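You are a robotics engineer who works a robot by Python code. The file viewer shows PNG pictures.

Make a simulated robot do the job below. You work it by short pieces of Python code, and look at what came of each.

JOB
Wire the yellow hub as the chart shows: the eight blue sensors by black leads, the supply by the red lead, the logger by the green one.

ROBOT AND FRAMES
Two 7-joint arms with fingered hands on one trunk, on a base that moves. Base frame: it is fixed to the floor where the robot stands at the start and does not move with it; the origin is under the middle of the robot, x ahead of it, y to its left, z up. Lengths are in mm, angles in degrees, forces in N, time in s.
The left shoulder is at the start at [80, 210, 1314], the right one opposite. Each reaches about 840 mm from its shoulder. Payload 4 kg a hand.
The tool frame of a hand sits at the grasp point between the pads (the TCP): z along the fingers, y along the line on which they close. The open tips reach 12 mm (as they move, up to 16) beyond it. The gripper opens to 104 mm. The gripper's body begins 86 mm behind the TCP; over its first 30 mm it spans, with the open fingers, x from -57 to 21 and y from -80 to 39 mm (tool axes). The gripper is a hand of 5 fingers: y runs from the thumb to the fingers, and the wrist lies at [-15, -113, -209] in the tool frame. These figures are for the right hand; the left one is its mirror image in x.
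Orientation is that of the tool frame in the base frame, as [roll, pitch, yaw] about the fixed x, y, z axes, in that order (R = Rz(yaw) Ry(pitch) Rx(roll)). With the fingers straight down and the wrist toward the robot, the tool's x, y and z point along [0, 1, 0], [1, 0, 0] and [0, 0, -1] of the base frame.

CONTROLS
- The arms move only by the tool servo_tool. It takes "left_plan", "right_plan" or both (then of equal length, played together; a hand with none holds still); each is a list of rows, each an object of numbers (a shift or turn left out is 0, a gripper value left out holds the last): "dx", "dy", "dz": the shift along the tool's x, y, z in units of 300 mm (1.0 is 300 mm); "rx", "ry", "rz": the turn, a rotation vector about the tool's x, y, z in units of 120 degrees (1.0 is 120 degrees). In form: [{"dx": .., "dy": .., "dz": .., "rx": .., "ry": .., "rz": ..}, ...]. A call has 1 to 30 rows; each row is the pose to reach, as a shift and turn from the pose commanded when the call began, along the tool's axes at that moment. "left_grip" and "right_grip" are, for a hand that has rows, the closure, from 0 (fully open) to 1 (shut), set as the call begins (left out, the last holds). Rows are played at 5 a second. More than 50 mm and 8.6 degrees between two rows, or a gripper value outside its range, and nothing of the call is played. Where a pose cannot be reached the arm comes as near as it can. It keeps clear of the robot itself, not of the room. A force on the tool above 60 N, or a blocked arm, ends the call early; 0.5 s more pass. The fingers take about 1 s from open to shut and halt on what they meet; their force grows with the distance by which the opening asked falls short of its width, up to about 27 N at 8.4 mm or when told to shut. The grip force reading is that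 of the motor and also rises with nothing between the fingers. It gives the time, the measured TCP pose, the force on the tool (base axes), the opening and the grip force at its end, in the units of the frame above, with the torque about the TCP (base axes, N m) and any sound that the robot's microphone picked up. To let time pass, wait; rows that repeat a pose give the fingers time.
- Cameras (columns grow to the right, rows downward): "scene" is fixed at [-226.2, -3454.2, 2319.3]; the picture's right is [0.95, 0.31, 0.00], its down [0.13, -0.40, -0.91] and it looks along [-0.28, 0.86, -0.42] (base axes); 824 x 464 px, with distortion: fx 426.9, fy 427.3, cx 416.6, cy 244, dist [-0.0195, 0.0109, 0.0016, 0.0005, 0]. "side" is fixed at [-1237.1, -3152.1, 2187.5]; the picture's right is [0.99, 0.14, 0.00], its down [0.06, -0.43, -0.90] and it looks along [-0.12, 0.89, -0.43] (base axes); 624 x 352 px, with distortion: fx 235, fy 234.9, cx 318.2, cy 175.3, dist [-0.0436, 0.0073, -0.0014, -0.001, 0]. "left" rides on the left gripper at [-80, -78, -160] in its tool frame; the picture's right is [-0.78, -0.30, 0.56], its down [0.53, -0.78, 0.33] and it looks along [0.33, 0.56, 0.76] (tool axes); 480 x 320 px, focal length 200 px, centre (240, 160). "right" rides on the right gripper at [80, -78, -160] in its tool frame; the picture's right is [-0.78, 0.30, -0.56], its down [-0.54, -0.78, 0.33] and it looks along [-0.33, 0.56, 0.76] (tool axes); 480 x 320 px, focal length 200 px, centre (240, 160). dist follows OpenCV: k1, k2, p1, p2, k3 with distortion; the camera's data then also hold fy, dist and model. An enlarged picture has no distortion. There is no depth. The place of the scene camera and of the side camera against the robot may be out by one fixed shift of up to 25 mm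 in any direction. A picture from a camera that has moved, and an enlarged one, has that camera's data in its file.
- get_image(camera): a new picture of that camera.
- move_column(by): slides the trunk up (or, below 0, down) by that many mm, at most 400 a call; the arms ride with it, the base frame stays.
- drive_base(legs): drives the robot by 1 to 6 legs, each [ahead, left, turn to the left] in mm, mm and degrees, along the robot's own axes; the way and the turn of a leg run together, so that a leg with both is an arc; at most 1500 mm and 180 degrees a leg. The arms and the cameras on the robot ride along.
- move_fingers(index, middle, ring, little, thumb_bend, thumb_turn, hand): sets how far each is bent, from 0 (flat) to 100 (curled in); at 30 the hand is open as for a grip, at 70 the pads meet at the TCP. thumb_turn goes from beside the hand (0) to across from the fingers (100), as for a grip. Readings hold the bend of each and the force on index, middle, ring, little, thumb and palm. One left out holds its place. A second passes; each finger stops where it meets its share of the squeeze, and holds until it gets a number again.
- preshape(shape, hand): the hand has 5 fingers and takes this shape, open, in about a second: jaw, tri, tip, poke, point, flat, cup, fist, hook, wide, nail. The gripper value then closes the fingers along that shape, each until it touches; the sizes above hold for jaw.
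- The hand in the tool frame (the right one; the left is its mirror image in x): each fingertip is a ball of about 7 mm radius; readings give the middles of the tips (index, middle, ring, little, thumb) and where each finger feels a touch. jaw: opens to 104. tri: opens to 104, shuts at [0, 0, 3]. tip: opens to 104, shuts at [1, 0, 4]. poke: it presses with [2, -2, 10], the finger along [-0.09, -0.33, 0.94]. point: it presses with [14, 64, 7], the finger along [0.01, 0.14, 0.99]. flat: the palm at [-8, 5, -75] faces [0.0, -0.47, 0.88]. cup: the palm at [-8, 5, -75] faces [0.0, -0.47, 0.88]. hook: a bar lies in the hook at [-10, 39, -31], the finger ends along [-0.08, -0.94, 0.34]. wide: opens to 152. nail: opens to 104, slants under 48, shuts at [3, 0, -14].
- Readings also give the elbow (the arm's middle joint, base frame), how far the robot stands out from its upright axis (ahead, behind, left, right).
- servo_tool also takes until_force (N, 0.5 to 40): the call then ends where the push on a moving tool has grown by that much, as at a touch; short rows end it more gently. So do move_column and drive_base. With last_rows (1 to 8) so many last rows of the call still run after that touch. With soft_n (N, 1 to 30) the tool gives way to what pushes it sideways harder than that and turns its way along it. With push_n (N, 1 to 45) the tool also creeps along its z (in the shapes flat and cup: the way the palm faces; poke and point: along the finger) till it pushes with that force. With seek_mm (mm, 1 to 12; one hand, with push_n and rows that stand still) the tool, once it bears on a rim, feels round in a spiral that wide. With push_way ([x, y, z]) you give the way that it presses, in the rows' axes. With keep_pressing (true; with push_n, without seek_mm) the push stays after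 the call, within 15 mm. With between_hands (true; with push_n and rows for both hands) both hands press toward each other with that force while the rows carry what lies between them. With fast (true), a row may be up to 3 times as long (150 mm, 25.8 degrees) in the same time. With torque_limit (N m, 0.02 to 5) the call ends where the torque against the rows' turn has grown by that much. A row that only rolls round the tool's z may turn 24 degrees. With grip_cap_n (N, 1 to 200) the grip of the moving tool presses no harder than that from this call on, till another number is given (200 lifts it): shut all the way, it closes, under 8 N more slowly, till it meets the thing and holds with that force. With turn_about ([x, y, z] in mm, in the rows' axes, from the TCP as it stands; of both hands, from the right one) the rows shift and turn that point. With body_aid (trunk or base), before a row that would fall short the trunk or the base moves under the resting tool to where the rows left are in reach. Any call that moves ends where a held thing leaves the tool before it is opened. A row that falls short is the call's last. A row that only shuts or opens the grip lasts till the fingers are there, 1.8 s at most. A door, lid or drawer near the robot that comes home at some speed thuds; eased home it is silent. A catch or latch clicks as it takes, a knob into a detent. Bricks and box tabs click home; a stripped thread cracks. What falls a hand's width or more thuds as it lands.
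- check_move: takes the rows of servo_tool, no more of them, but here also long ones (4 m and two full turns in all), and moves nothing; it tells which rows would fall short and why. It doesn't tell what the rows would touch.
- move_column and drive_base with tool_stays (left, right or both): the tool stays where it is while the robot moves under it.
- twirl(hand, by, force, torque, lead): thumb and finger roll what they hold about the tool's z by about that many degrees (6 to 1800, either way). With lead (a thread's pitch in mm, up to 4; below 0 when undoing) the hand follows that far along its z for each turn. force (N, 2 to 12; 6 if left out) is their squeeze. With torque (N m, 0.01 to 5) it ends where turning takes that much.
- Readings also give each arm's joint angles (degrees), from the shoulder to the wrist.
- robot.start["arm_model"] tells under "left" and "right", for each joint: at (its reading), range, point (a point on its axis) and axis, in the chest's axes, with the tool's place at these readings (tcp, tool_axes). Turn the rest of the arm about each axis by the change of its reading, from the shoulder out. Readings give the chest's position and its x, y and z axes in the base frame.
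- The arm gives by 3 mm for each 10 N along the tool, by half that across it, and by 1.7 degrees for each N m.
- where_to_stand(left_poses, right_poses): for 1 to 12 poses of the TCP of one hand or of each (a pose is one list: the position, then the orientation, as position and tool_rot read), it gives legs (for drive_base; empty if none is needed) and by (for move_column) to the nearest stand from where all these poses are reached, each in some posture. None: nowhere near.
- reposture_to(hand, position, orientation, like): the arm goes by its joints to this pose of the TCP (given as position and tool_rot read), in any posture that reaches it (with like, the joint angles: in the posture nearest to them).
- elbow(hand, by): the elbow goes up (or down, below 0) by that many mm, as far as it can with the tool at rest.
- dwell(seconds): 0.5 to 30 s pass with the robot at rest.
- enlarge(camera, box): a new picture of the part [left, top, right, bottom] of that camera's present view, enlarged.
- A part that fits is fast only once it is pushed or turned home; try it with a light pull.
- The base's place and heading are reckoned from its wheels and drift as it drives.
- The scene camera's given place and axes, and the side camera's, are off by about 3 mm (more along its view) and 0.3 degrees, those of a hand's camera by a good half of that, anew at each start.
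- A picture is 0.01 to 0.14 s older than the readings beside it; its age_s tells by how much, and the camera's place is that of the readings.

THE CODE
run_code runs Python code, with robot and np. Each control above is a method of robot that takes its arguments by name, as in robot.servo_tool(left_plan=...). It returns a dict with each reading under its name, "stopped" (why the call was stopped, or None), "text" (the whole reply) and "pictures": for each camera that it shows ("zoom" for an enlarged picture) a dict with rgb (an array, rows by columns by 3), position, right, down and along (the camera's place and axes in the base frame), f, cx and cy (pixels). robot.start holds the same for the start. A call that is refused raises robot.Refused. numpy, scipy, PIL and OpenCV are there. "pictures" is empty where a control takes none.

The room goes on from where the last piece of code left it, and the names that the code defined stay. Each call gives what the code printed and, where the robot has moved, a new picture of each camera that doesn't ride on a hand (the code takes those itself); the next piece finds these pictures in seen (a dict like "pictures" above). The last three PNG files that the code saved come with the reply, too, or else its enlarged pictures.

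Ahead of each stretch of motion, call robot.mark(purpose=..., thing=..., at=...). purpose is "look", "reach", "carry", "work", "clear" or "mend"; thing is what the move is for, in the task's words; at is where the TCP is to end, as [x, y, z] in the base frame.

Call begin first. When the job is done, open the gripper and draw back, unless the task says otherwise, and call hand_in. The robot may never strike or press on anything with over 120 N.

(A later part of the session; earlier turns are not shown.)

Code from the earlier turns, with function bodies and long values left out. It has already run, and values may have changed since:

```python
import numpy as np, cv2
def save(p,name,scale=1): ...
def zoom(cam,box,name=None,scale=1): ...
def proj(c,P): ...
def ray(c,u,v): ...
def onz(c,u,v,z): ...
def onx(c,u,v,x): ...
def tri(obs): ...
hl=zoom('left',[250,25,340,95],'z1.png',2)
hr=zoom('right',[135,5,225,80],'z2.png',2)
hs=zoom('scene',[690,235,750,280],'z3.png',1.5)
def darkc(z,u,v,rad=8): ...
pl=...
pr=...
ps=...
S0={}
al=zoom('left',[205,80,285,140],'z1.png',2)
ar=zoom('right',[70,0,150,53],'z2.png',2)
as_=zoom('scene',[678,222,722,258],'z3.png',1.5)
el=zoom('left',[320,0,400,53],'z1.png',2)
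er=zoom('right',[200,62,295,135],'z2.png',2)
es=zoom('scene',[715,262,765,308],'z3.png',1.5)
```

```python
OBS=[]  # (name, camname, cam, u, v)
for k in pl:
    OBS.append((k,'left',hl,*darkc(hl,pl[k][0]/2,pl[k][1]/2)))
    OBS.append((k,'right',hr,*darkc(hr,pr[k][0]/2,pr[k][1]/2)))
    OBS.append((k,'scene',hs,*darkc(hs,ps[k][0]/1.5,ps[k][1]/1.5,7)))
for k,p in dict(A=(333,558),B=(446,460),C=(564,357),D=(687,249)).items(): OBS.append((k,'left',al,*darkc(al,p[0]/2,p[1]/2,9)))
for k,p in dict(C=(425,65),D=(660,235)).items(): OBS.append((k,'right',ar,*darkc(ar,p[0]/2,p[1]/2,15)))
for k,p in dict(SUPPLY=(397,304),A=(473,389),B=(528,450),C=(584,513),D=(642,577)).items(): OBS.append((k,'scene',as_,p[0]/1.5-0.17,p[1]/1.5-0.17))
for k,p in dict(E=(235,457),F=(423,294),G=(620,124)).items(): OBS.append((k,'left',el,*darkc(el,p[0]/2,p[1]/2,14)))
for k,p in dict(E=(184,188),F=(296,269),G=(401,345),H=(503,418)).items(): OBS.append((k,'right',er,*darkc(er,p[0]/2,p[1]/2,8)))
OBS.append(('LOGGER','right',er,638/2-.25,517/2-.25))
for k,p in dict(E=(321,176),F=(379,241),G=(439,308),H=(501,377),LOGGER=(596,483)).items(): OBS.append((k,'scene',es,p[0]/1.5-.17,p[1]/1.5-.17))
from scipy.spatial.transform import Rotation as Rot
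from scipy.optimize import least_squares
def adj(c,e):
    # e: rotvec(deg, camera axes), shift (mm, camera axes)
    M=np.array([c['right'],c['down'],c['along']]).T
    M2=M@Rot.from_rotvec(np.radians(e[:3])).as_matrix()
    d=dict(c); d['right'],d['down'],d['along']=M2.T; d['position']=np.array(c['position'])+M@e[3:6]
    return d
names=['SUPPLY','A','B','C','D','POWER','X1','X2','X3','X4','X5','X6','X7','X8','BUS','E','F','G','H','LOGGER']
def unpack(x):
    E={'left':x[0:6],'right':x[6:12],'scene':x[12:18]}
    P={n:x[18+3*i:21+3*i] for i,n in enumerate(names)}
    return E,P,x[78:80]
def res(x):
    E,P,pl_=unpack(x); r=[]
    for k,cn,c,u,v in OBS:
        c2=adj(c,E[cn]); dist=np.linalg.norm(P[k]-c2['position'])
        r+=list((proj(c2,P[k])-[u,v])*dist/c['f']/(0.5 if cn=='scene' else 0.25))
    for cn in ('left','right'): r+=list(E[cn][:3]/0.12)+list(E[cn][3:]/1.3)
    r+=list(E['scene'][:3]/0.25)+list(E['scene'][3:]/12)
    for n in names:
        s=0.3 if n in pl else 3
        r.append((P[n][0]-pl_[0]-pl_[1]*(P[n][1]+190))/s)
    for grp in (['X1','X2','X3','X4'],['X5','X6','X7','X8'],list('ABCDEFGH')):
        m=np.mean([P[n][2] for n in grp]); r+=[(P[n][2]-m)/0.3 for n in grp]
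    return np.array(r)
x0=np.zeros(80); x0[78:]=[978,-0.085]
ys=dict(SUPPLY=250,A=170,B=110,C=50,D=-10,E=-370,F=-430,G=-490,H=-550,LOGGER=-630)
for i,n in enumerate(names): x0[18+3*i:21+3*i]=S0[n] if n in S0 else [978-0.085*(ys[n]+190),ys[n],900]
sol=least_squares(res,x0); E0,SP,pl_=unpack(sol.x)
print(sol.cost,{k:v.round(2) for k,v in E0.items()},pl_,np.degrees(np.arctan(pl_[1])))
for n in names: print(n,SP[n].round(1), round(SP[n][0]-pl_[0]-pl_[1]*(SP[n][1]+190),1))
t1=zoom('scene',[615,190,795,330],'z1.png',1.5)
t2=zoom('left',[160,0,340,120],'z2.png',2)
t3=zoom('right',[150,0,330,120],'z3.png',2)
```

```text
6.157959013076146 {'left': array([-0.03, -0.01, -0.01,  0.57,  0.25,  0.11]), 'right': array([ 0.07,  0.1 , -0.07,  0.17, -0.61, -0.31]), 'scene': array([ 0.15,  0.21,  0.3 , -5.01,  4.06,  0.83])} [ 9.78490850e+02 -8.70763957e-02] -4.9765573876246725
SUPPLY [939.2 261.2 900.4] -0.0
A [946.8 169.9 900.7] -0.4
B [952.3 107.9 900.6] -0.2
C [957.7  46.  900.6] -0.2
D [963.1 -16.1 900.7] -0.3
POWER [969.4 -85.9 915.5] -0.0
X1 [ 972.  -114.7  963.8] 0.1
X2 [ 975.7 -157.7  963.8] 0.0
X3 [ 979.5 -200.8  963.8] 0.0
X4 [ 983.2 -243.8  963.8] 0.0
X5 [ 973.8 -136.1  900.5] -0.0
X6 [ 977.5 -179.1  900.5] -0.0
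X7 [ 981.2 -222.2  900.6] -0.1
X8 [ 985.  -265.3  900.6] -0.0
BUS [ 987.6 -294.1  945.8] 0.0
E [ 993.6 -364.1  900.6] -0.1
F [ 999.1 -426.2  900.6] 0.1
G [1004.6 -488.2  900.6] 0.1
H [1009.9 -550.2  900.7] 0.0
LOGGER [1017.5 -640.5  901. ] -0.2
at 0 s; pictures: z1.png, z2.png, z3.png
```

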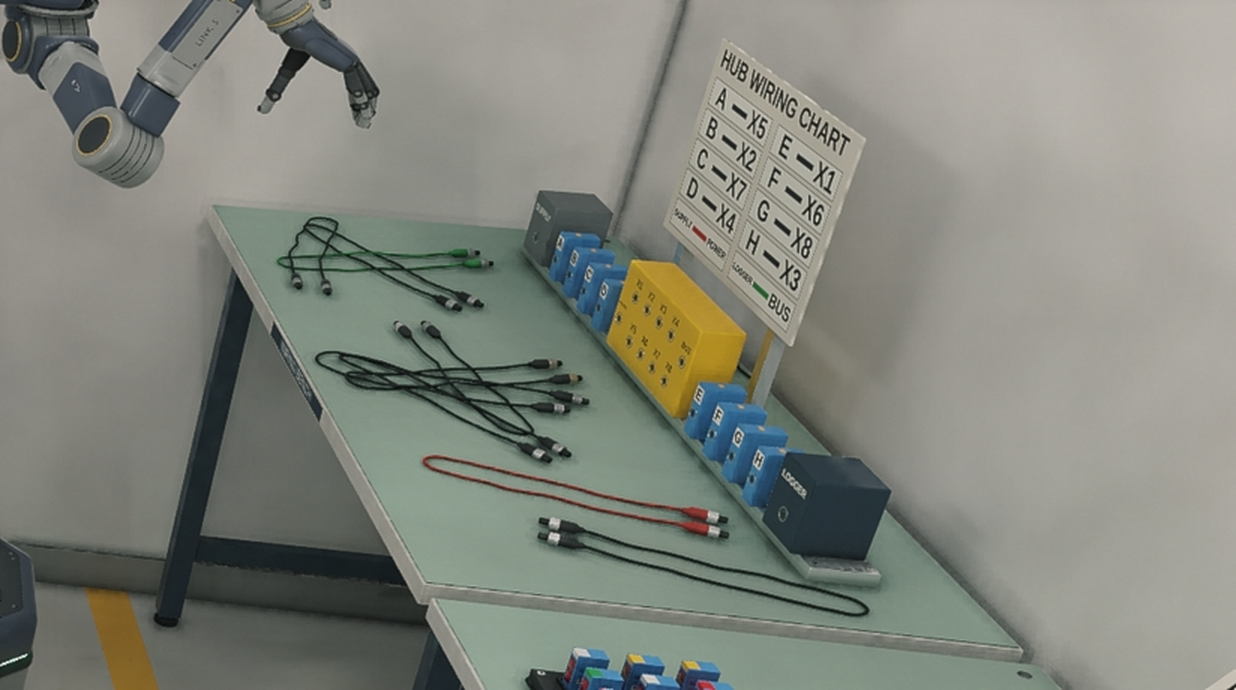

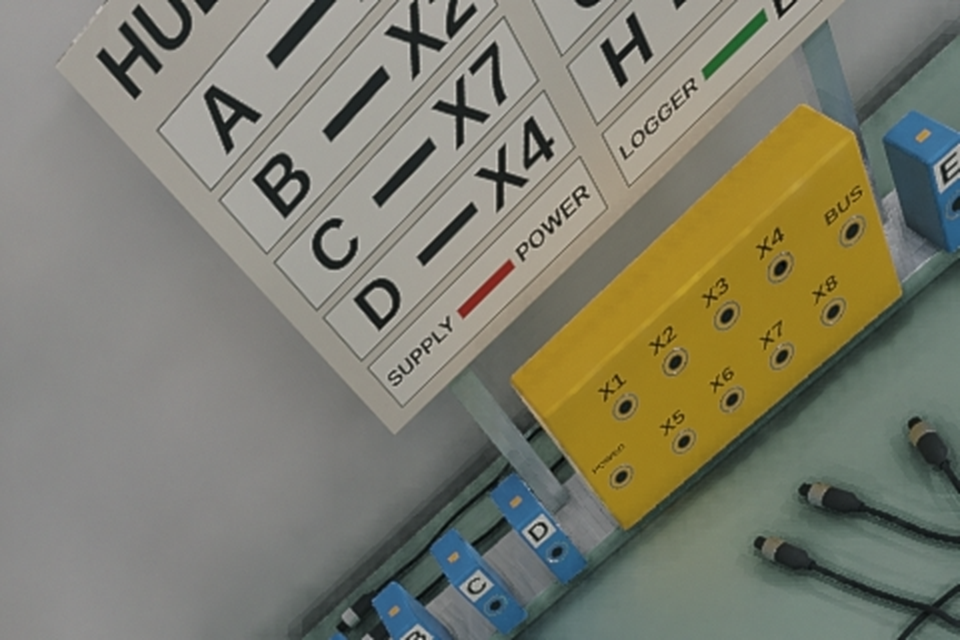

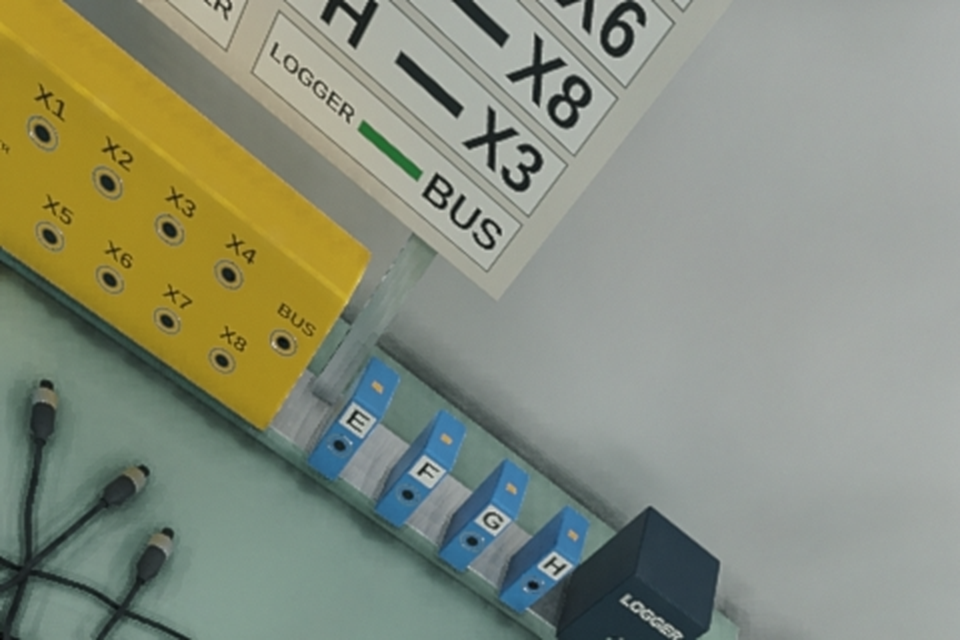

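```python
A_=lambda c,n: adj(c,E0[n])
yawH=np.radians(4.977); OH=np.array([978.5,-190,0]); RH=Rot.from_euler('z',yawH).as_matrix()
toH=lambda P:(np.asarray(P)-OH)@RH
T1,T2,T3=A_(t1,'scene'),A_(t2,'left'),A_(t3,'right')
def tt(name,*obs):
    P,e=tri(obs); print(name,P.round(1),toH(P).round(1),e); return P
tt('chart BL',(T1,665/1.5,227/1.5),(T2,396/2,433/2))
tt('chart TL',(T1,724/1.5,39/1.5),(T2,56/2,68/2))
tt('chart BR',(T1,790/1.5,345/1.5),(T3,498/2,299/2))
tt('hub top back L',(T1,674/1.5,263/1.5),(T2,511/2,378/2))
tt('hub top back R',(T1,745/1.5,335/1.5),(T2,806/2,103/2),(T3,371/2,254/2))
ES,ER=A_(es,'scene'),A_(er,'right')
tt('logger top back R',(ES,926/1.5,412/1.5),(ER,809/2,381/2))
tt('logger top back L',(ES,828/1.5,314/1.5),(ER,694/2,288/2))
tt('E led',(ES,408/1.5,94/1.5),(ER,245/2,91/2))
tt('red1 tip',(ES,428/1.5,503/1.5),(ER,488/2,540/2))
tt('red2 tip',(ES,430/1.5,548/1.5),(ER,545/2,604/2))
pa=zoom('left',[295,70,375,123],'z1.png',2)
pb=zoom('right',[120,58,200,111],'z2.png',2)
pc=zoom('scene',[660,252,706,286],'z3.png',1.5)
```

```text
chart BL [1032.2   24.9 1028.4] [  72.1  209.4 1028.4] [0.1, 0.1]
chart TL [1032.5   26.9 1330.3] [  72.6  211.4 1330.3] [0.0, 0.0]
chart BR [1066.2 -394.5 1032.6] [  69.6 -211.4 1032.6] [0.1, 0.1]
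hub top back L [1026.2  -62.6 1004.6] [  58.5  122.8 1004.6] [0.5, 0.5]
hub top back R [1045.7 -309.7 1004.6] [  56.6 -125.1 1004.6] [0.2, 0.9, 1.0]
logger top back R [1104.9 -674.4  969.8] [  83.9 -493.6  969.8] [0.5, 0.5]
logger top back L [1097.7 -593.   970.1] [  83.8 -411.9  970.1] [0.4, 0.4]
E led [1017.5 -362.1  946. ] [  23.9 -174.8  946. ] [0.1, 0.1]
red1 tip [ 984.5 -587.   853.9] [ -28.5 -396.   853.9] [0.3, 0.3]
red2 tip [ 972.7 -629.9  854.4] [ -44.  -437.7  854.4] [0.3, 0.3]
at 0 s; pictures: z1.png, z2.png, z3.png
```

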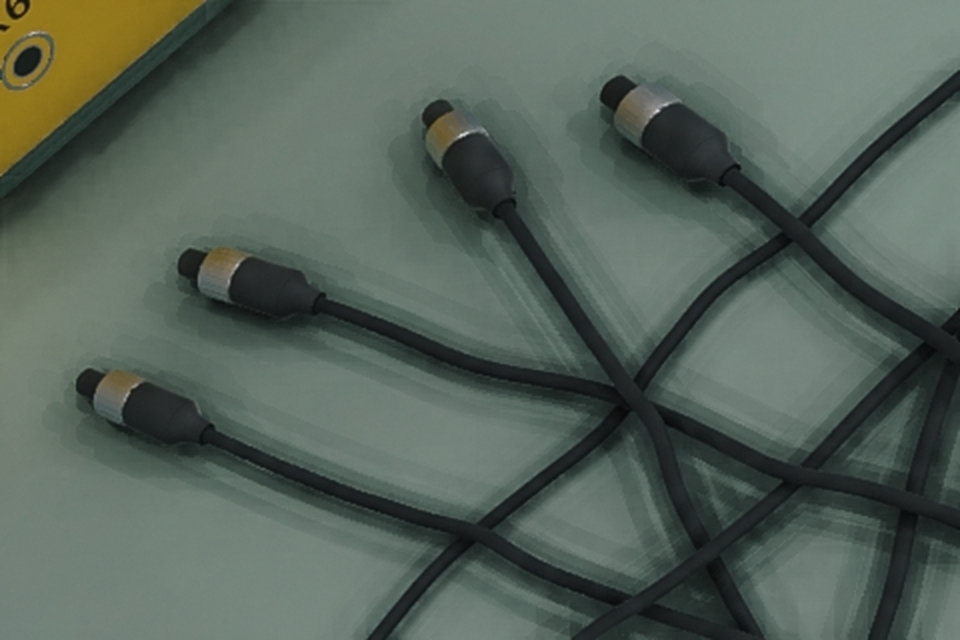

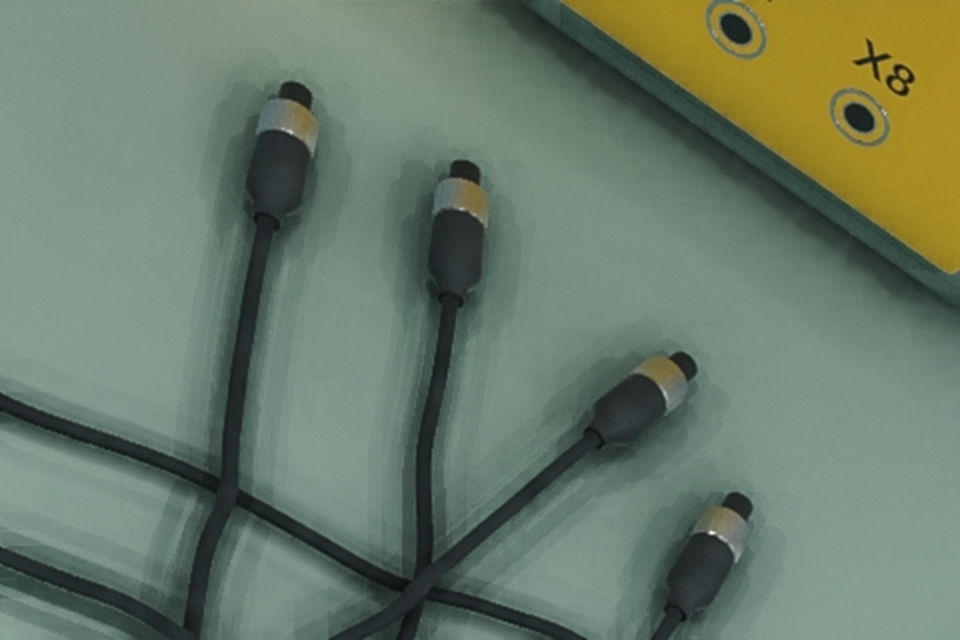

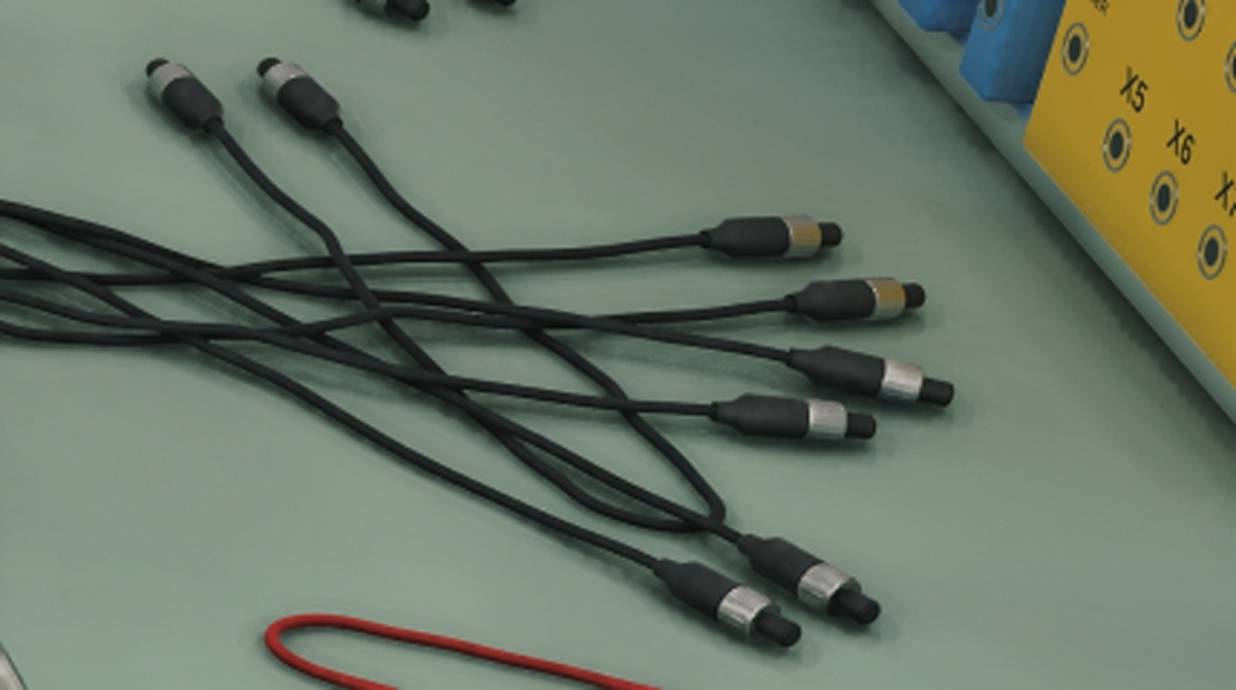

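```python
def ortho(cam,xr,yr,z=852,res=0.5,E=None,tile=80,base=None):
    """top view: up = +x, left = +y; built from enlarged tiles"""
    xs=np.arange(xr[1],xr[0],-res); ys=np.arange(yr[1],yr[0],-res)
    X,Y=np.meshgrid(xs,ys,indexing='ij'); P=np.stack([X,Y,np.full_like(X,z)],-1)
    c0=robot.get_image(camera=cam)['pictures'][cam]
    H,W=c0['rgb'].shape[:2]
    E=E0[cam] if E is None else E
    c0=adj(c0,E)
    front=((P-c0['position'])@c0['along'])>10
    uv=proj(c0,P); out=np.zeros(X.shape+(3,),np.uint8); done=~front|(uv[...,0]<0)|(uv[...,0]>W-1)|(uv[...,1]<0)|(uv[...,1]>H-1)
    tw=tile if cam!='scene' else 136; th=int(tw*H/W)
    for l in range(0,W,tw-8):
        for t in range(0,H,th-8):
            l2=min(l,W-tw); t2=min(t,H-th)
            m=~done&(uv[...,0]>=l2-1)&(uv[...,0]<l2+tw+1)&(uv[...,1]>=t2-1)&(uv[...,1]<t2+th+1)
            if m.sum()<30: continue
            zc=adj(zoom(cam,[l2,t2,l2+tw,t2+th]),E)
            q=proj(zc,P).astype(np.float32); h,w=zc['rgb'].shape[:2]
            ok=~done&(q[...,0]>=0)&(q[...,0]<=w-1)&(q[...,1]>=0)&(q[...,1]<=h-1)
            im=cv2.remap(zc['rgb'],q[...,0],q[...,1],cv2.INTER_CUBIC)
            out[ok]=im[ok]; done|=ok
    return dict(img=out,x1=xr[1],y1=yr[1],res=res,z=z)
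def grid(o,step=50,gain=1.0):
    im=np.clip(o['img'].astype(float)*gain,0,255).astype(np.uint8).copy(); h,w=im.shape[:2]; ov=im.copy()
    for x in range(int(o['x1']//step*step),int(o['x1']-h*o['res']),-step):
        r=int((o['x1']-x)/o['res']); cv2.line(ov,(0,r),(w,r),(255,255,0),1); cv2.putText(im,str(x),(2,r-2),0,0.45,(255,255,0),1); cv2.putText(ov,str(x),(2,r-2),0,0.45,(255,255,0),1)
    for y in range(int(o['y1']//step*step),int(o['y1']-w*o['res']),-step):
        c=int((o['y1']-y)/o['res']); cv2.line(ov,(c,0),(c,h),(255,255,0),1); cv2.putText(im,str(y),(c+2,h-4),0,0.45,(255,255,0),1); cv2.putText(ov,str(y),(c+2,h-4),0,0.45,(255,255,0),1)
    return cv2.addWeighted(im,0.8,ov,0.2,0)
import time
t=time.time()
oL=ortho('left',(450,1200),(-850,500),res=0.9); save(grid(oL,gain=1.3),'z1.png')
oR=ortho('right',(450,1200),(-850,500),res=0.9); save(grid(oR,gain=1.1),'z2.png')
oS=ortho('scene',(450,1200),(-850,500),res=0.9); save(grid(oS,gain=1.1),'z3.png')
print(time.time()-t)
```

```text
51.27108407020569
at 0 s; pictures: z1.png, z2.png, z3.png
```

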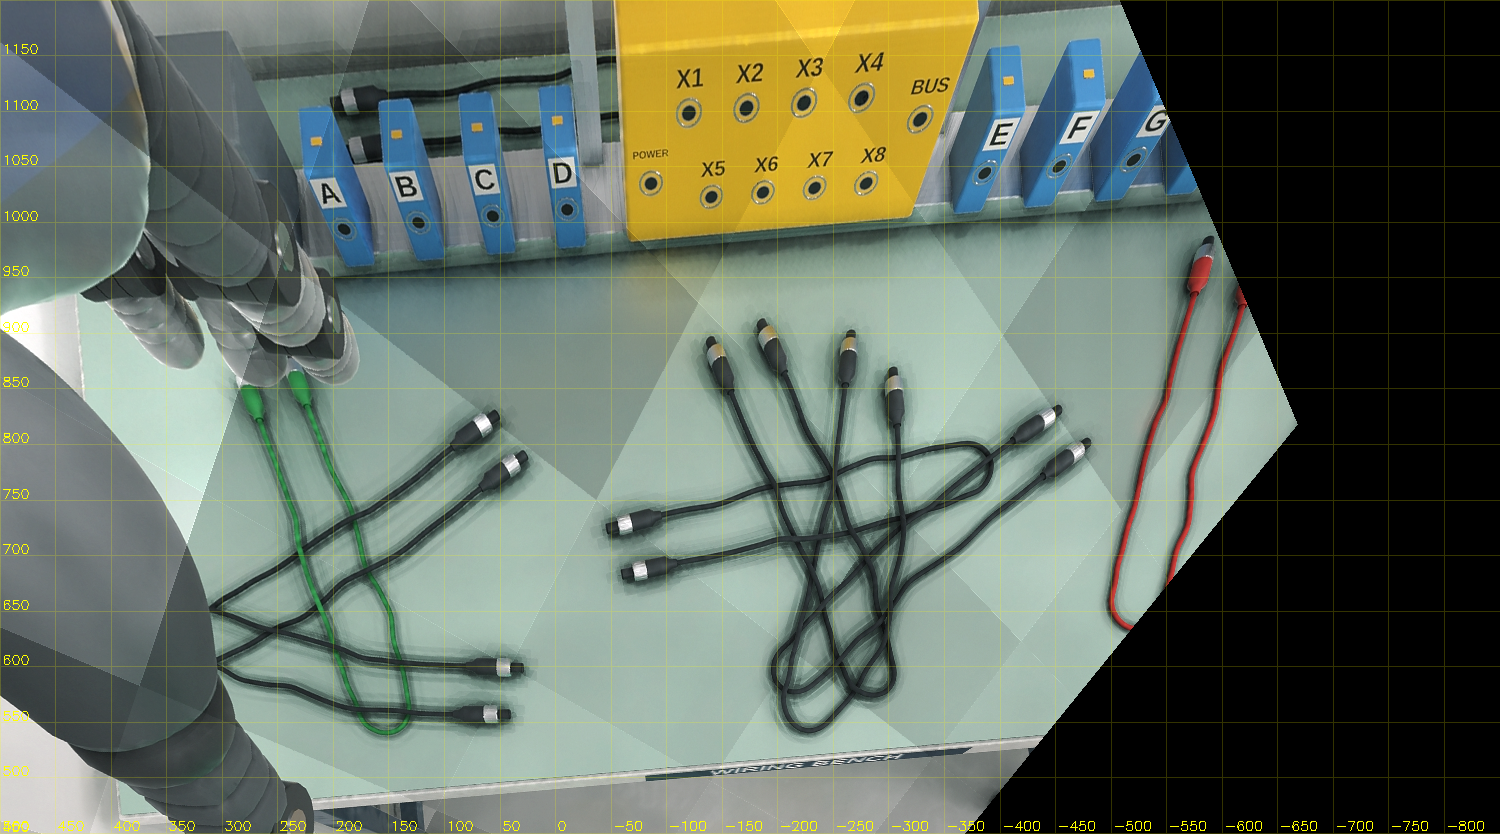

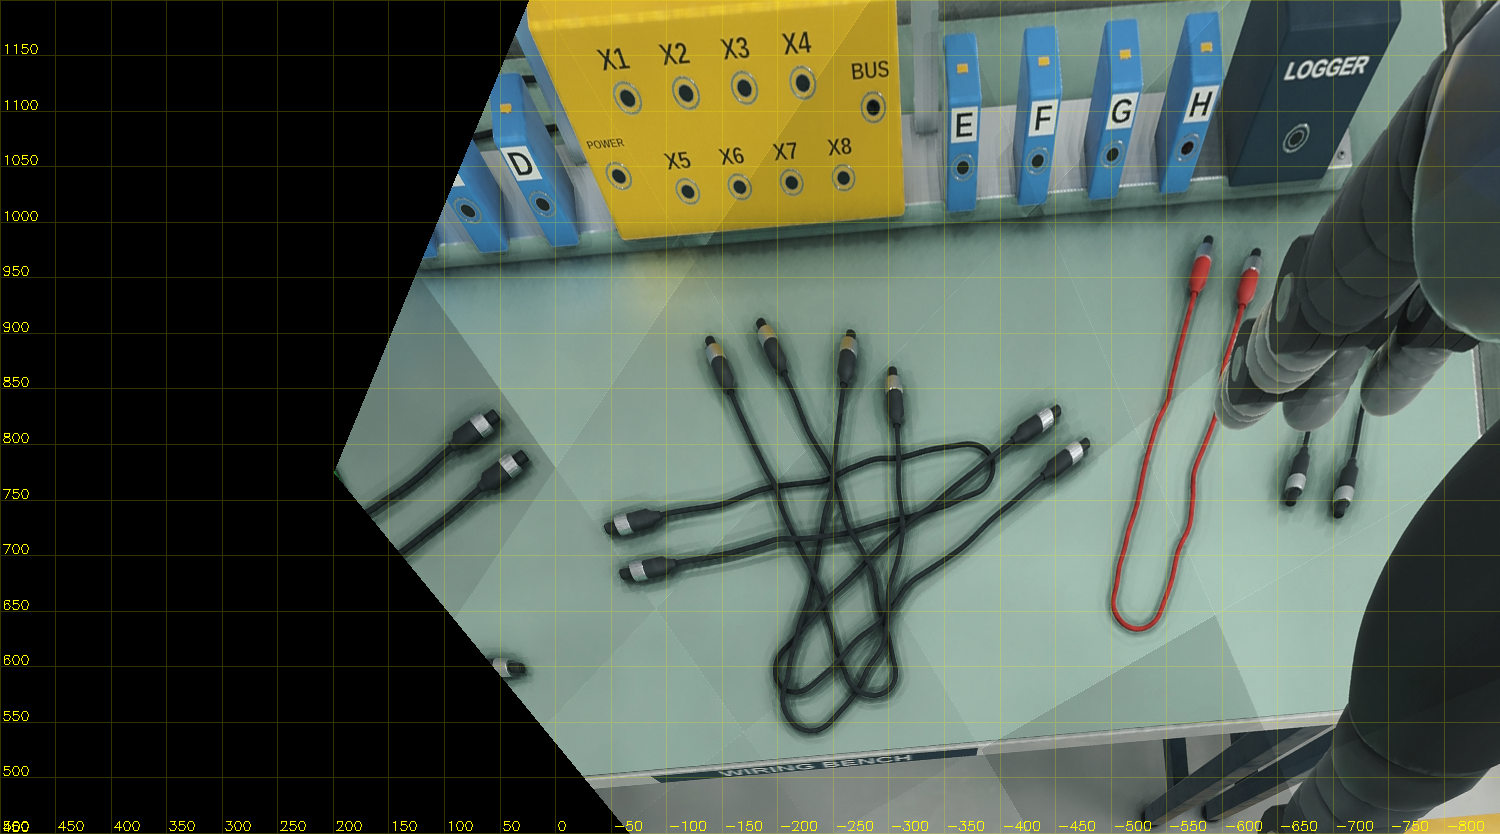

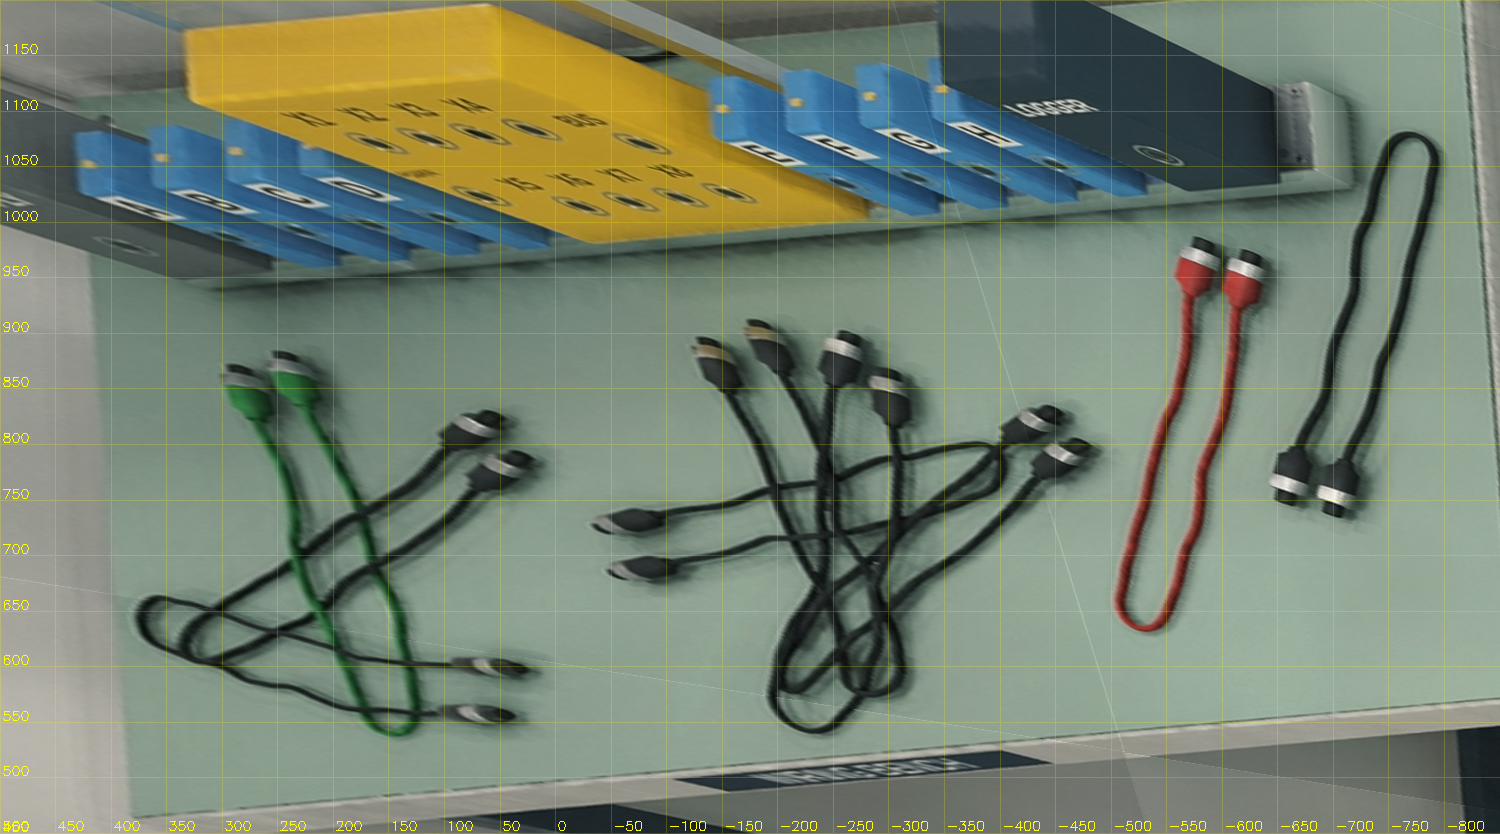

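```python
o1=ortho('left',(520,900),(0,400),z=850,res=0.33); save(grid(o1,gain=1.5),'z1.png')
o2=ortho('right',(520,930),(-500,-30),z=850,res=0.36); save(grid(o2,gain=1.5),'z2.png')
z=zoom('scene',[690,190,824,330],'z3.png',1.5)
```

```text
at 0 s; pictures: z1.png, z2.png, z3.png
```

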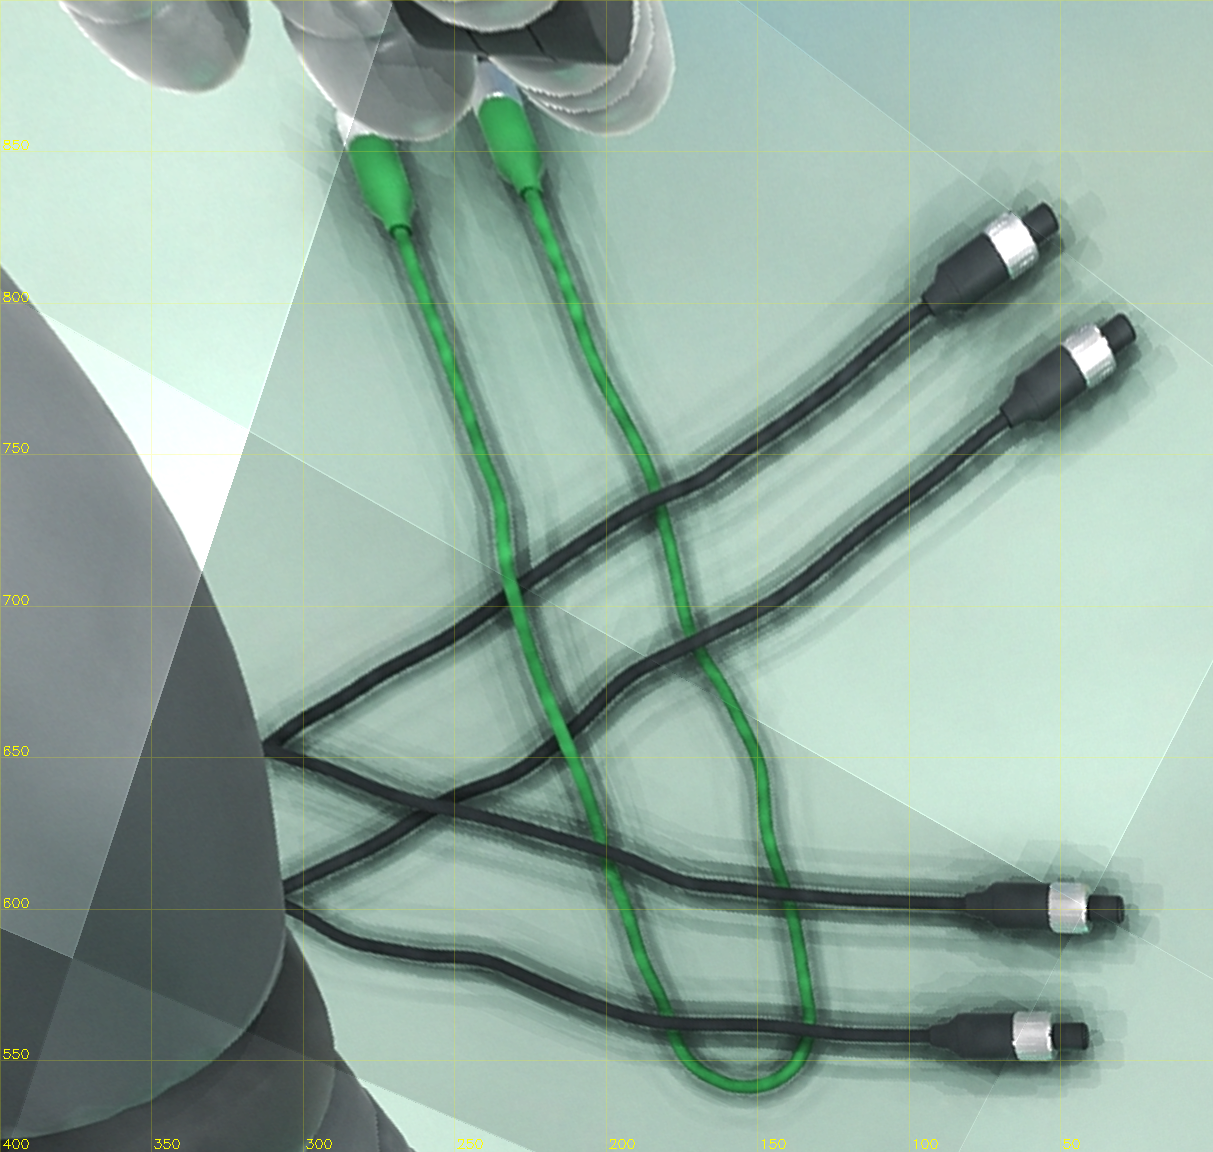

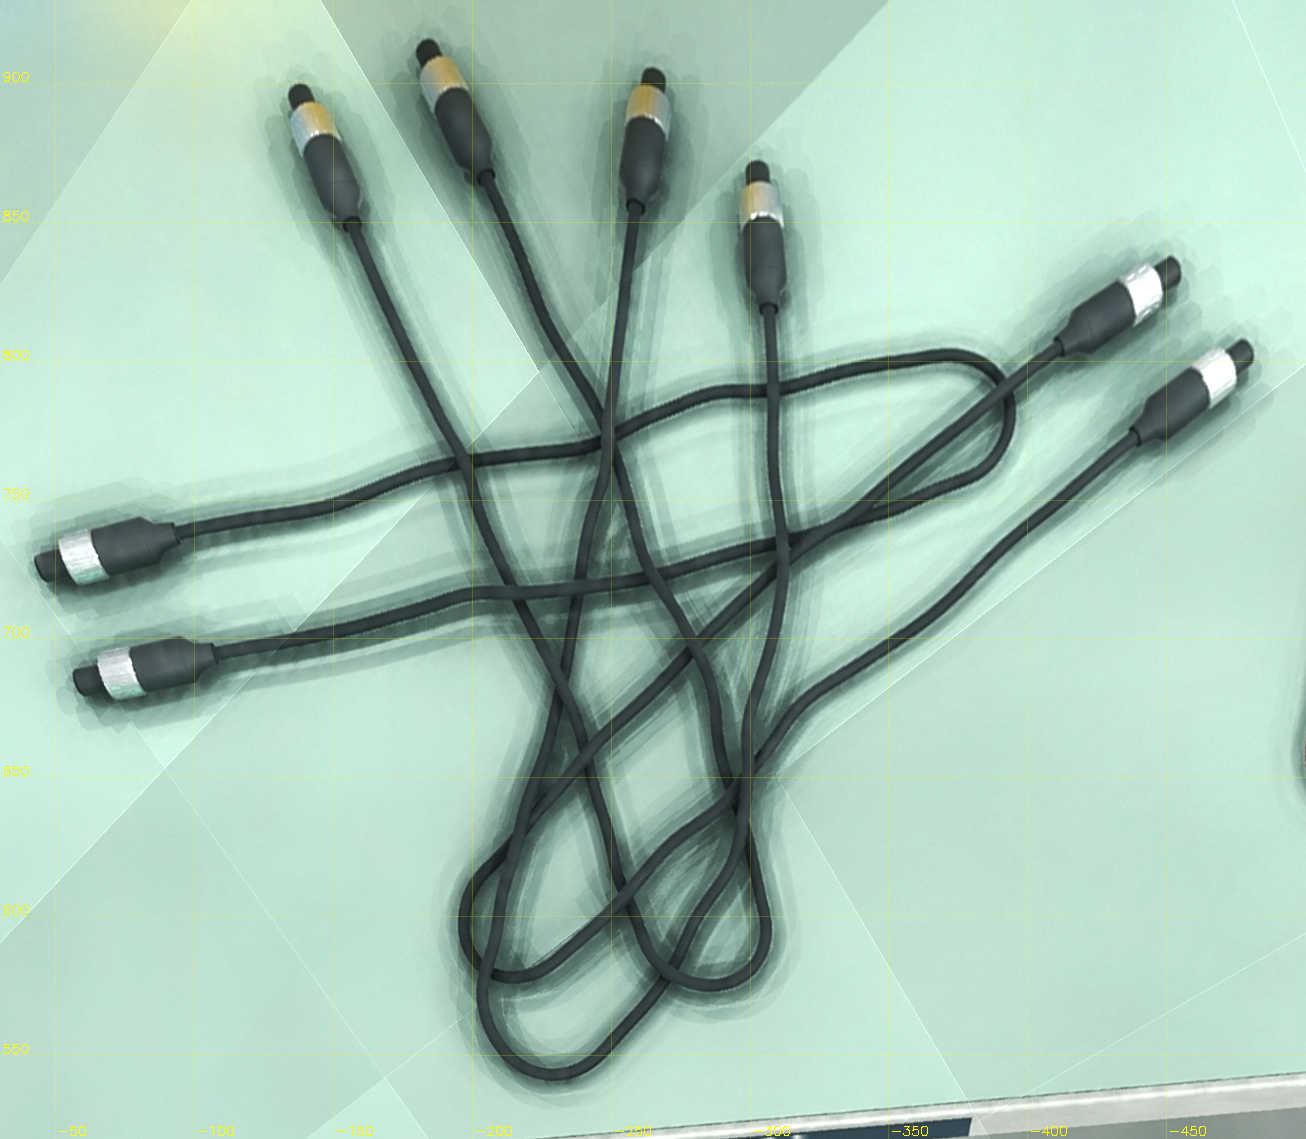

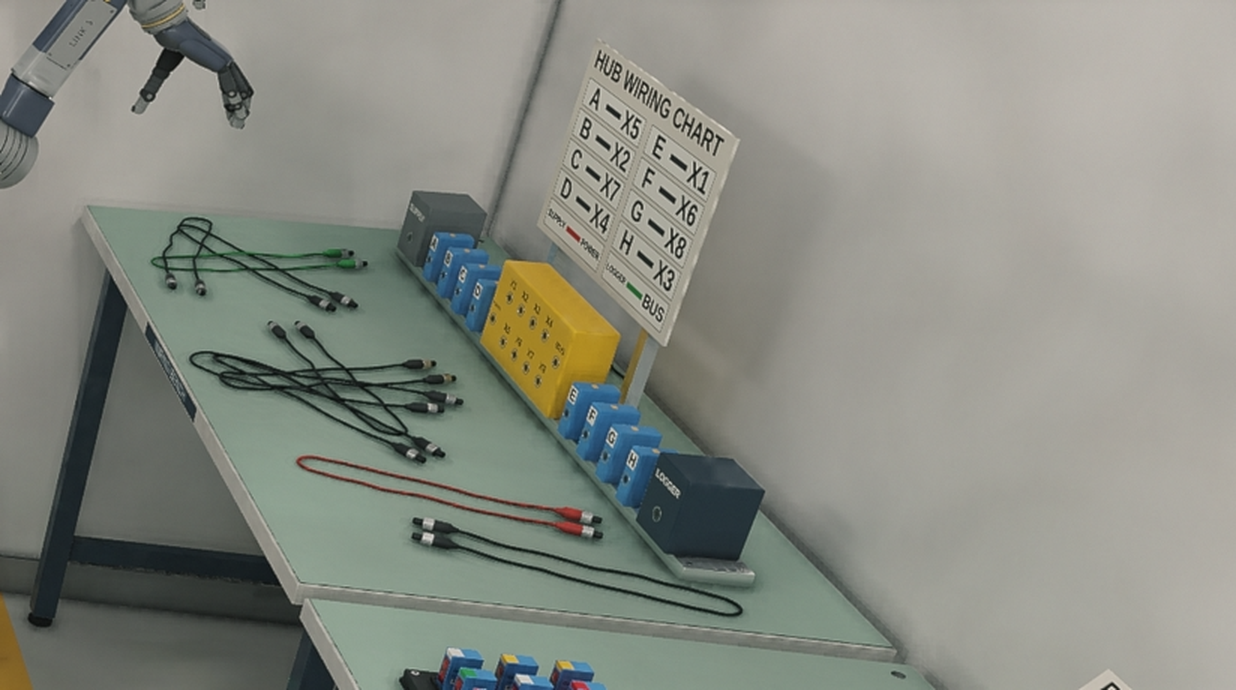

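```python
AM=robot.start['arm_model']
def rotm(a,th):
    a=np.asarray(a,float); a=a/np.linalg.norm(a); K=np.array([[0,-a[2],a[1]],[a[2],0,-a[0]],[-a[1],a[0],0]])
    return np.eye(3)+np.sin(th)*K+(1-np.cos(th))*K@K
def fk(h,q,jac=False):
    m=AM[h]; R=np.eye(3); p=np.zeros(3); pts=[]; axs=[]
    for i in range(7):
        a=np.array(m['axis'][i]); c=np.array(m['point'][i])
        pts.append(R@c+p); axs.append(R@a)
        Ri=rotm(a,np.radians(q[i]-m['at'][i])); p=p+R@(c-Ri@c); R=R@Ri
    P=R@np.array(m['tcp'])+p; Rt=R@np.array(m['tool_axes']).T
    if jac:
        J=np.array([np.r_[np.cross(axs[i],P-pts[i]),axs[i]*200] for i in range(7)]).T
        return P,Rt,J,np.array(pts)
    return P,Rt
def ik(h,P,R,q0,it=80,center=0.15):
    rg=np.array(AM[h]['range']); q=np.array(q0,float); mid=rg.mean(1); hw=(rg[:,1]-rg[:,0])/2
    for k in range(it):
        p,r,J,_=fk(h,q,True); e=np.r_[P-p,200*Rot.from_matrix(R@r.T).as_rotvec()]
        n=np.linalg.norm(e); e=e*min(1,60/max(n,1e-9))
        Ji=J.T@np.linalg.inv(J@J.T+25*np.eye(6)); g=-((q-mid)/hw)**5*center*(k<it-10)
        dq=Ji@e+(np.eye(7)-Ji@J)@g
        q=np.clip(q+np.degrees(dq),rg[:,0],rg[:,1])
    p,r,J,pts=fk(h,q,True); e=np.r_[P-p,200*Rot.from_matrix(R@r.T).as_rotvec()]
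    return q,np.linalg.norm(e),np.min(np.minimum(q-rg[:,0],rg[:,1]-q)),pts
def toolR(h,yaw,tilt):
    # plug heading yaw, hand leaning back by tilt
    t=np.radians(tilt); f=np.array([np.cos(t),0,np.sin(t)]); z=np.array([np.sin(t),0,-np.cos(t)])
    x=f if h=='right' else -f
    return Rot.from_euler('z',yaw,degrees=True).as_matrix()@np.array([x,np.cross(z,x),z]).T
def inchest(P,R,b):
    Rb=Rot.from_euler('z',b[2],degrees=True).as_matrix()
    return Rb.T@(np.array(P)-[b[0],b[1],b[3]])-[6,0,0],Rb.T@R
def reach(h,P,yaw,tilt,b,q0=None):
    p,r=inchest(P,toolR(h,yaw,tilt),b)
    return ik(h,p,r,AM[h]['at'] if q0 is None else q0)
nH=RH[:,0]
np.set_printoptions(suppress=True,linewidth=200)
for zc in (1312,1200):
  for h in ('right','left'):
    print(h,zc)
    for x in (250,350,450,550,620):
        s=''
        for y in range(500,-501,-100):
            q,e,mg,pts=reach(h,[x,y,890],0,15,(0,0,0,zc))
            s+=' %5s'%('--' if e>2 else '%d'%mg)
        print(x,s)
```

```text
right 1312
250     --    --    --     0    --    --    --    --    --    25    35
350     --    --    --    --    --    --    --     0    11    11    45
450     --    --    --    --     6     4     5    11    22    33    42
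550     --    --    --    --    --    14    12    16    23    31    41
620     --    --    --    --    --    --    22    23    29    37    38
left 1312
250      0    --    --    --    --    --    --    --    --    --    --
350      6    11    10     0    --    --    --    --    --    --    --
450     22    26    17     7    --    --     7    --    --    --    --
550     41    29    20    13    10    15    --    --    --    --    --
620     39    36    28    23    23    --    --    --    --    --    --
right 1200
250     --    --    --    --    --    --    --    --    --     2    20
350     --    --    --    --    --    --    --    --    --     6    25
450     --    --    --    --     0    --    --    --     3    12    22
550     --    --    --    --    10    --    --    --     5    14    25
620     --    --    --    --    --    12     6     7    12    21    32
left 1200
250     --     2    --    --    --    --    --    --    --    --    --
350      6    15    --    --    --    --    --    --    --    --    --
450     24    13     3     0    --    --    --    --    --    --    --
550     28    18    10     6     5     6     9    --    --    --    --
620     34    24    17    12    11    15    --    --    --    --    --
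at 0 s; pictures: none, as the robot has not moved
```

```python
from scipy.optimize import minimize
def family(h,P,R,n=14,seed=0):
    rg=np.array(AM[h]['range']); rng=np.random.default_rng(seed); out=[]
    for k in range(n):
        q0=AM[h]['at'] if k==0 else rg[:,0]+(0.15+0.7*rng.random(7))*(rg[:,1]-rg[:,0])
        q,e,mg,pts=ik(h,P,R,q0,it=60)
        if e<2: out.append((mg,q,pts))
    return sorted(out,key=lambda a:-a[0])
t=time.time()
for h,P in [('right',[550,-200,890]),('right',[550,0,890]),('right',[450,-400,890]),('left',[550,200,890]),('left',[550,0,890])]:
    for zc in (1250,1400):
        p,r=inchest(P,toolR(h,0,15),(0,0,0,zc))
        f=family(h,p,r); print(h,P,zc)
        seen_=[]
        for mg,q,pts in f:
            if all(np.abs(q-s).max()>25 for s in seen_):
                seen_.append(q); print('   ',round(mg),q.round(0),'elbow',(pts[3]+[0,0,zc]).round(0),'wrist',(pts[5]+[0,0,zc]).round(0))
print(time.time()-t)
for h in ('right','left'):
    print(robot.where_to_stand(**{h+'_poses':[list(SP['X7']-22*nH)+list(Rot.from_matrix(toolR(h,5,15)).as_euler('xyz',degrees=True))]})['text'])
```

```text
right [550, -200, 890] 1250
    42 [-57.  52.  75.  76.  96.  73. -94.] elbow [ 188.   -4. 1060.] wrist [ 475.  -87. 1088.]
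    37 [-54.  46.  66.  76. -76. -78.  87.] elbow [ 185.  -27. 1036.] wrist [ 475.  -87. 1088.]
    36 [-55.  79. 111.  76.  56.  46. -86.] elbow [ 230.   46. 1200.] wrist [ 475.  -87. 1088.]
    26 [-44.  36.  43.  76. 118.  89. -88.] elbow [ 188.  -83. 1001.] wrist [ 475.  -87. 1088.]
    25 [  19.   84. -117.   76. -119.   90.  -19.] elbow [ 353. -324. 1227.] wrist [ 475.  -87. 1088.]
    23 [-41.  35.  37.  76. -59. -92.  93.] elbow [190. -97. 995.] wrist [ 475.  -87. 1088.]
    13 [ -16.   30.   -2.   76.  -39. -102.  102.] elbow [ 208. -173.  982.] wrist [ 475.  -87. 1088.]
    6 [  11.   37.  -44.   76.  -15. -109.  117.] elbow [ 240. -253. 1002.] wrist [ 475.  -87. 1088.]
right [550, -200, 890] 1400
    44 [-40.  32.  45.  52. 117.  71. -68.] elbow [ 179. -104. 1138.] wrist [ 475.  -87. 1088.]
    39 [-49.  57. 108.  52.  59.  45. -67.] elbow [ 232.   -4. 1244.] wrist [ 475.  -87. 1088.]
    34 [-16.  27.  -3.  52. -39. -81. 120.] elbow [ 191. -178. 1124.] wrist [ 475.  -87. 1088.]
    30 [ -1.  29. -30.  52. -25. -85. 126.] elbow [ 207. -216. 1130.] wrist [ 475.  -87. 1088.]
    29 [  12.   62. -118.   52. -132.   78.  -20.] elbow [ 338. -282. 1271.] wrist [ 475.  -87. 1088.]
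right [550, 0, 890] 1250
    42 [-62.  76. 103.  46.  50.  73. -57.] elbow [ 195.   60. 1183.] wrist [ 475.  113. 1088.]
    23 [-58.  57.  53.  46. -81. -92. 118.] elbow [ 194.    8. 1078.] wrist [ 475.  113. 1088.]
    23 [-58.  57.  52.  46.  99.  92. -62.] elbow [ 195.    7. 1077.] wrist [ 475.  113. 1088.]
    18 [ -17.   79. -111.   46. -111.   97.  -18.] elbow [ 366. -142. 1203.] wrist [ 475.  113. 1088.]
    15 [ -50.   52.   27.   46.  -60. -100.  121.] elbow [ 215.  -32. 1050.] wrist [ 475.  113. 1088.]
    4 [ -21.   56.  -49.   46.    4. -111.  142.] elbow [ 308. -135. 1072.] wrist [ 475.  113. 1088.]
right [550, 0, 890] 1400
right [450, -400, 890] 1250
    46 [-46.  38.  86. 101. -55. -65.  49.] elbow [ 190.  -62. 1014.] wrist [ 375. -286. 1088.]
    36 [ -45.   33.   82.  101.  128.   69. -128.] elbow [177. -80. 998.] wrist [ 375. -287. 1088.]
    29 [ -7.  12.  24. 101. -35. -86.  70.] elbow [ 122. -195.  954.] wrist [ 375. -287. 1088.]
    26 [ 20.  11.  -6. 101. -31. -89.  75.] elbow [ 114. -224.  953.] wrist [ 375. -287. 1088.]
    25 [  63.   84. -122.  101. -139.   82.  -29.] elbow [ 198. -483. 1232.] wrist [ 375. -287. 1088.]
    23 [ 47.  14. -37. 101. -26. -92.  80.] elbow [ 107. -258.  956.] wrist [ 375. -287. 1088.]
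    10 [-22.  99. 137. 101. 137.   4. 153.] elbow [ 345.  -87. 1311.] wrist [ 375. -287. 1088.]
    8 [-20. 100. 139. 101. -20.  -3. -52.] elbow [ 347.  -94. 1317.] wrist [ 375. -287. 1088.]
    2 [ -16.  103.  145.  101. -124.    5.   48.] elbow [ 351. -119. 1337.] wrist [ 375. -286. 1088.]
right [450, -400, 890] 1400
    52 [ -9.   6.  26.  79. -38. -63.  89.] elbow [  88. -198. 1100.] wrist [ 375. -287. 1088.]
    50 [ 30.   5. -17.  79. -35. -65.  92.] elbow [  83. -219. 1100.] wrist [ 375. -287. 1088.]
    48 [-48.  32.  99.  79. -58. -42.  66.] elbow [ 169.  -76. 1147.] wrist [ 375. -287. 1088.]
    32 [ -48.   17.   81.   79.  132.   54. -102.] elbow [ 118. -134. 1112.] wrist [ 375. -287. 1088.]
    24 [-28.   7.  48.  79. 140.  61. -94.] elbow [  93. -184. 1101.] wrist [ 375. -287. 1088.]
    13 [  55.   67. -134.   79. -150.   68.  -20.] elbow [ 228. -446. 1296.] wrist [ 375. -287. 1088.]
    10 [-23.  69. 137.  79. -44.  -3.  -4.] elbow [ 334.  -84. 1306.] wrist [ 375. -286. 1088.]
    9 [-22.  69. 138.  79. 151.   2. 160.] elbow [ 336.  -87. 1310.] wrist [ 375. -287. 1088.]
    8 [-22.  70. 139.  79.  -7.  -2. -44.] elbow [ 339.  -90. 1313.] wrist [ 375. -287. 1088.]
left [550, 200, 890] 1250
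    42 [-57.  51.  75.  76.  96.  73. -93.] elbow [ 187.    7. 1059.] wrist [ 475.   87. 1088.]
    37 [-56.  79. 110.  76.  56.  46. -86.] elbow [ 228.  -43. 1199.] wrist [ 475.   87. 1088.]
    36 [-55.  46.  66.  76. -77. -79.  88.] elbow [ 185.   29. 1037.] wrist [ 475.   87. 1088.]
    25 [-44.  36.  42.  76. 118.  90. -88.] elbow [ 188.   87. 1000.] wrist [ 475.   87. 1088.]
    25 [  19.   84. -117.   76. -119.   90.  -19.] elbow [ 354.  325. 1226.] wrist [ 475.   87. 1088.]
    23 [-41.  35.  37.  76. -59. -92.  93.] elbow [190.  98. 996.] wrist [ 475.   87. 1088.]
    13 [ -16.   31.   -1.   76.  -40. -102.  102.] elbow [208. 173. 982.] wrist [ 475.   87. 1088.]
    8 [  24.   61.  -88.   76.   28. -107.  144.] elbow [ 308.  336. 1104.] wrist [ 475.   87. 1088.]
left [550, 200, 890] 1400
    44 [-40.  32.  45.  52. 117.  71. -68.] elbow [ 179.  107. 1138.] wrist [ 475.   87. 1088.]
    39 [-49.  57. 108.  52.  59.  45. -67.] elbow [ 231.    6. 1244.] wrist [ 475.   87. 1088.]
    34 [-16.  27.  -3.  52. -39. -81. 120.] elbow [ 192.  180. 1124.] wrist [ 475.   87. 1088.]
    30 [ -2.  29. -30.  52. -25. -85. 126.] elbow [ 208.  218. 1129.] wrist [ 475.   87. 1088.]
    29 [  12.   62. -118.   52. -131.   78.  -20.] elbow [ 339.  283. 1270.] wrist [ 475.   87. 1088.]
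    27 [ 14.  39. -69.  52.   1. -88. 139.] elbow [ 251.  273. 1163.] wrist [ 475.   87. 1088.]
left [550, 0, 890] 1250
    41 [-62.  76. 103.  45.  50.  74. -56.] elbow [ 196.  -56. 1183.] wrist [ 475. -113. 1088.]
    23 [-58.  57.  53.  45. -82. -92. 118.] elbow [ 195.   -6. 1079.] wrist [ 475. -113. 1088.]
    23 [-58.  57.  52.  45.  99.  92. -62.] elbow [ 195.   -4. 1078.] wrist [ 475. -113. 1088.]
    18 [ -17.   79. -110.   45. -111.   97.  -19.] elbow [ 365.  142. 1202.] wrist [ 475. -113. 1088.]
    15 [ -50.   52.   27.   45.  -60. -100.  121.] elbow [ 216.   33. 1052.] wrist [ 475. -113. 1088.]
    9 [ -16.   69.  -85.   45.   42. -106.  155.] elbow [ 351.  155. 1140.] wrist [ 475. -113. 1088.]
left [550, 0, 890] 1400
8.645934581756592
legs: [[375.0, 75.0, 0.0]]
by: 0.0
legs: [[450.0, -375.0, 0.0]]
by: 0.0
at 0 s; pictures: scene, side
```

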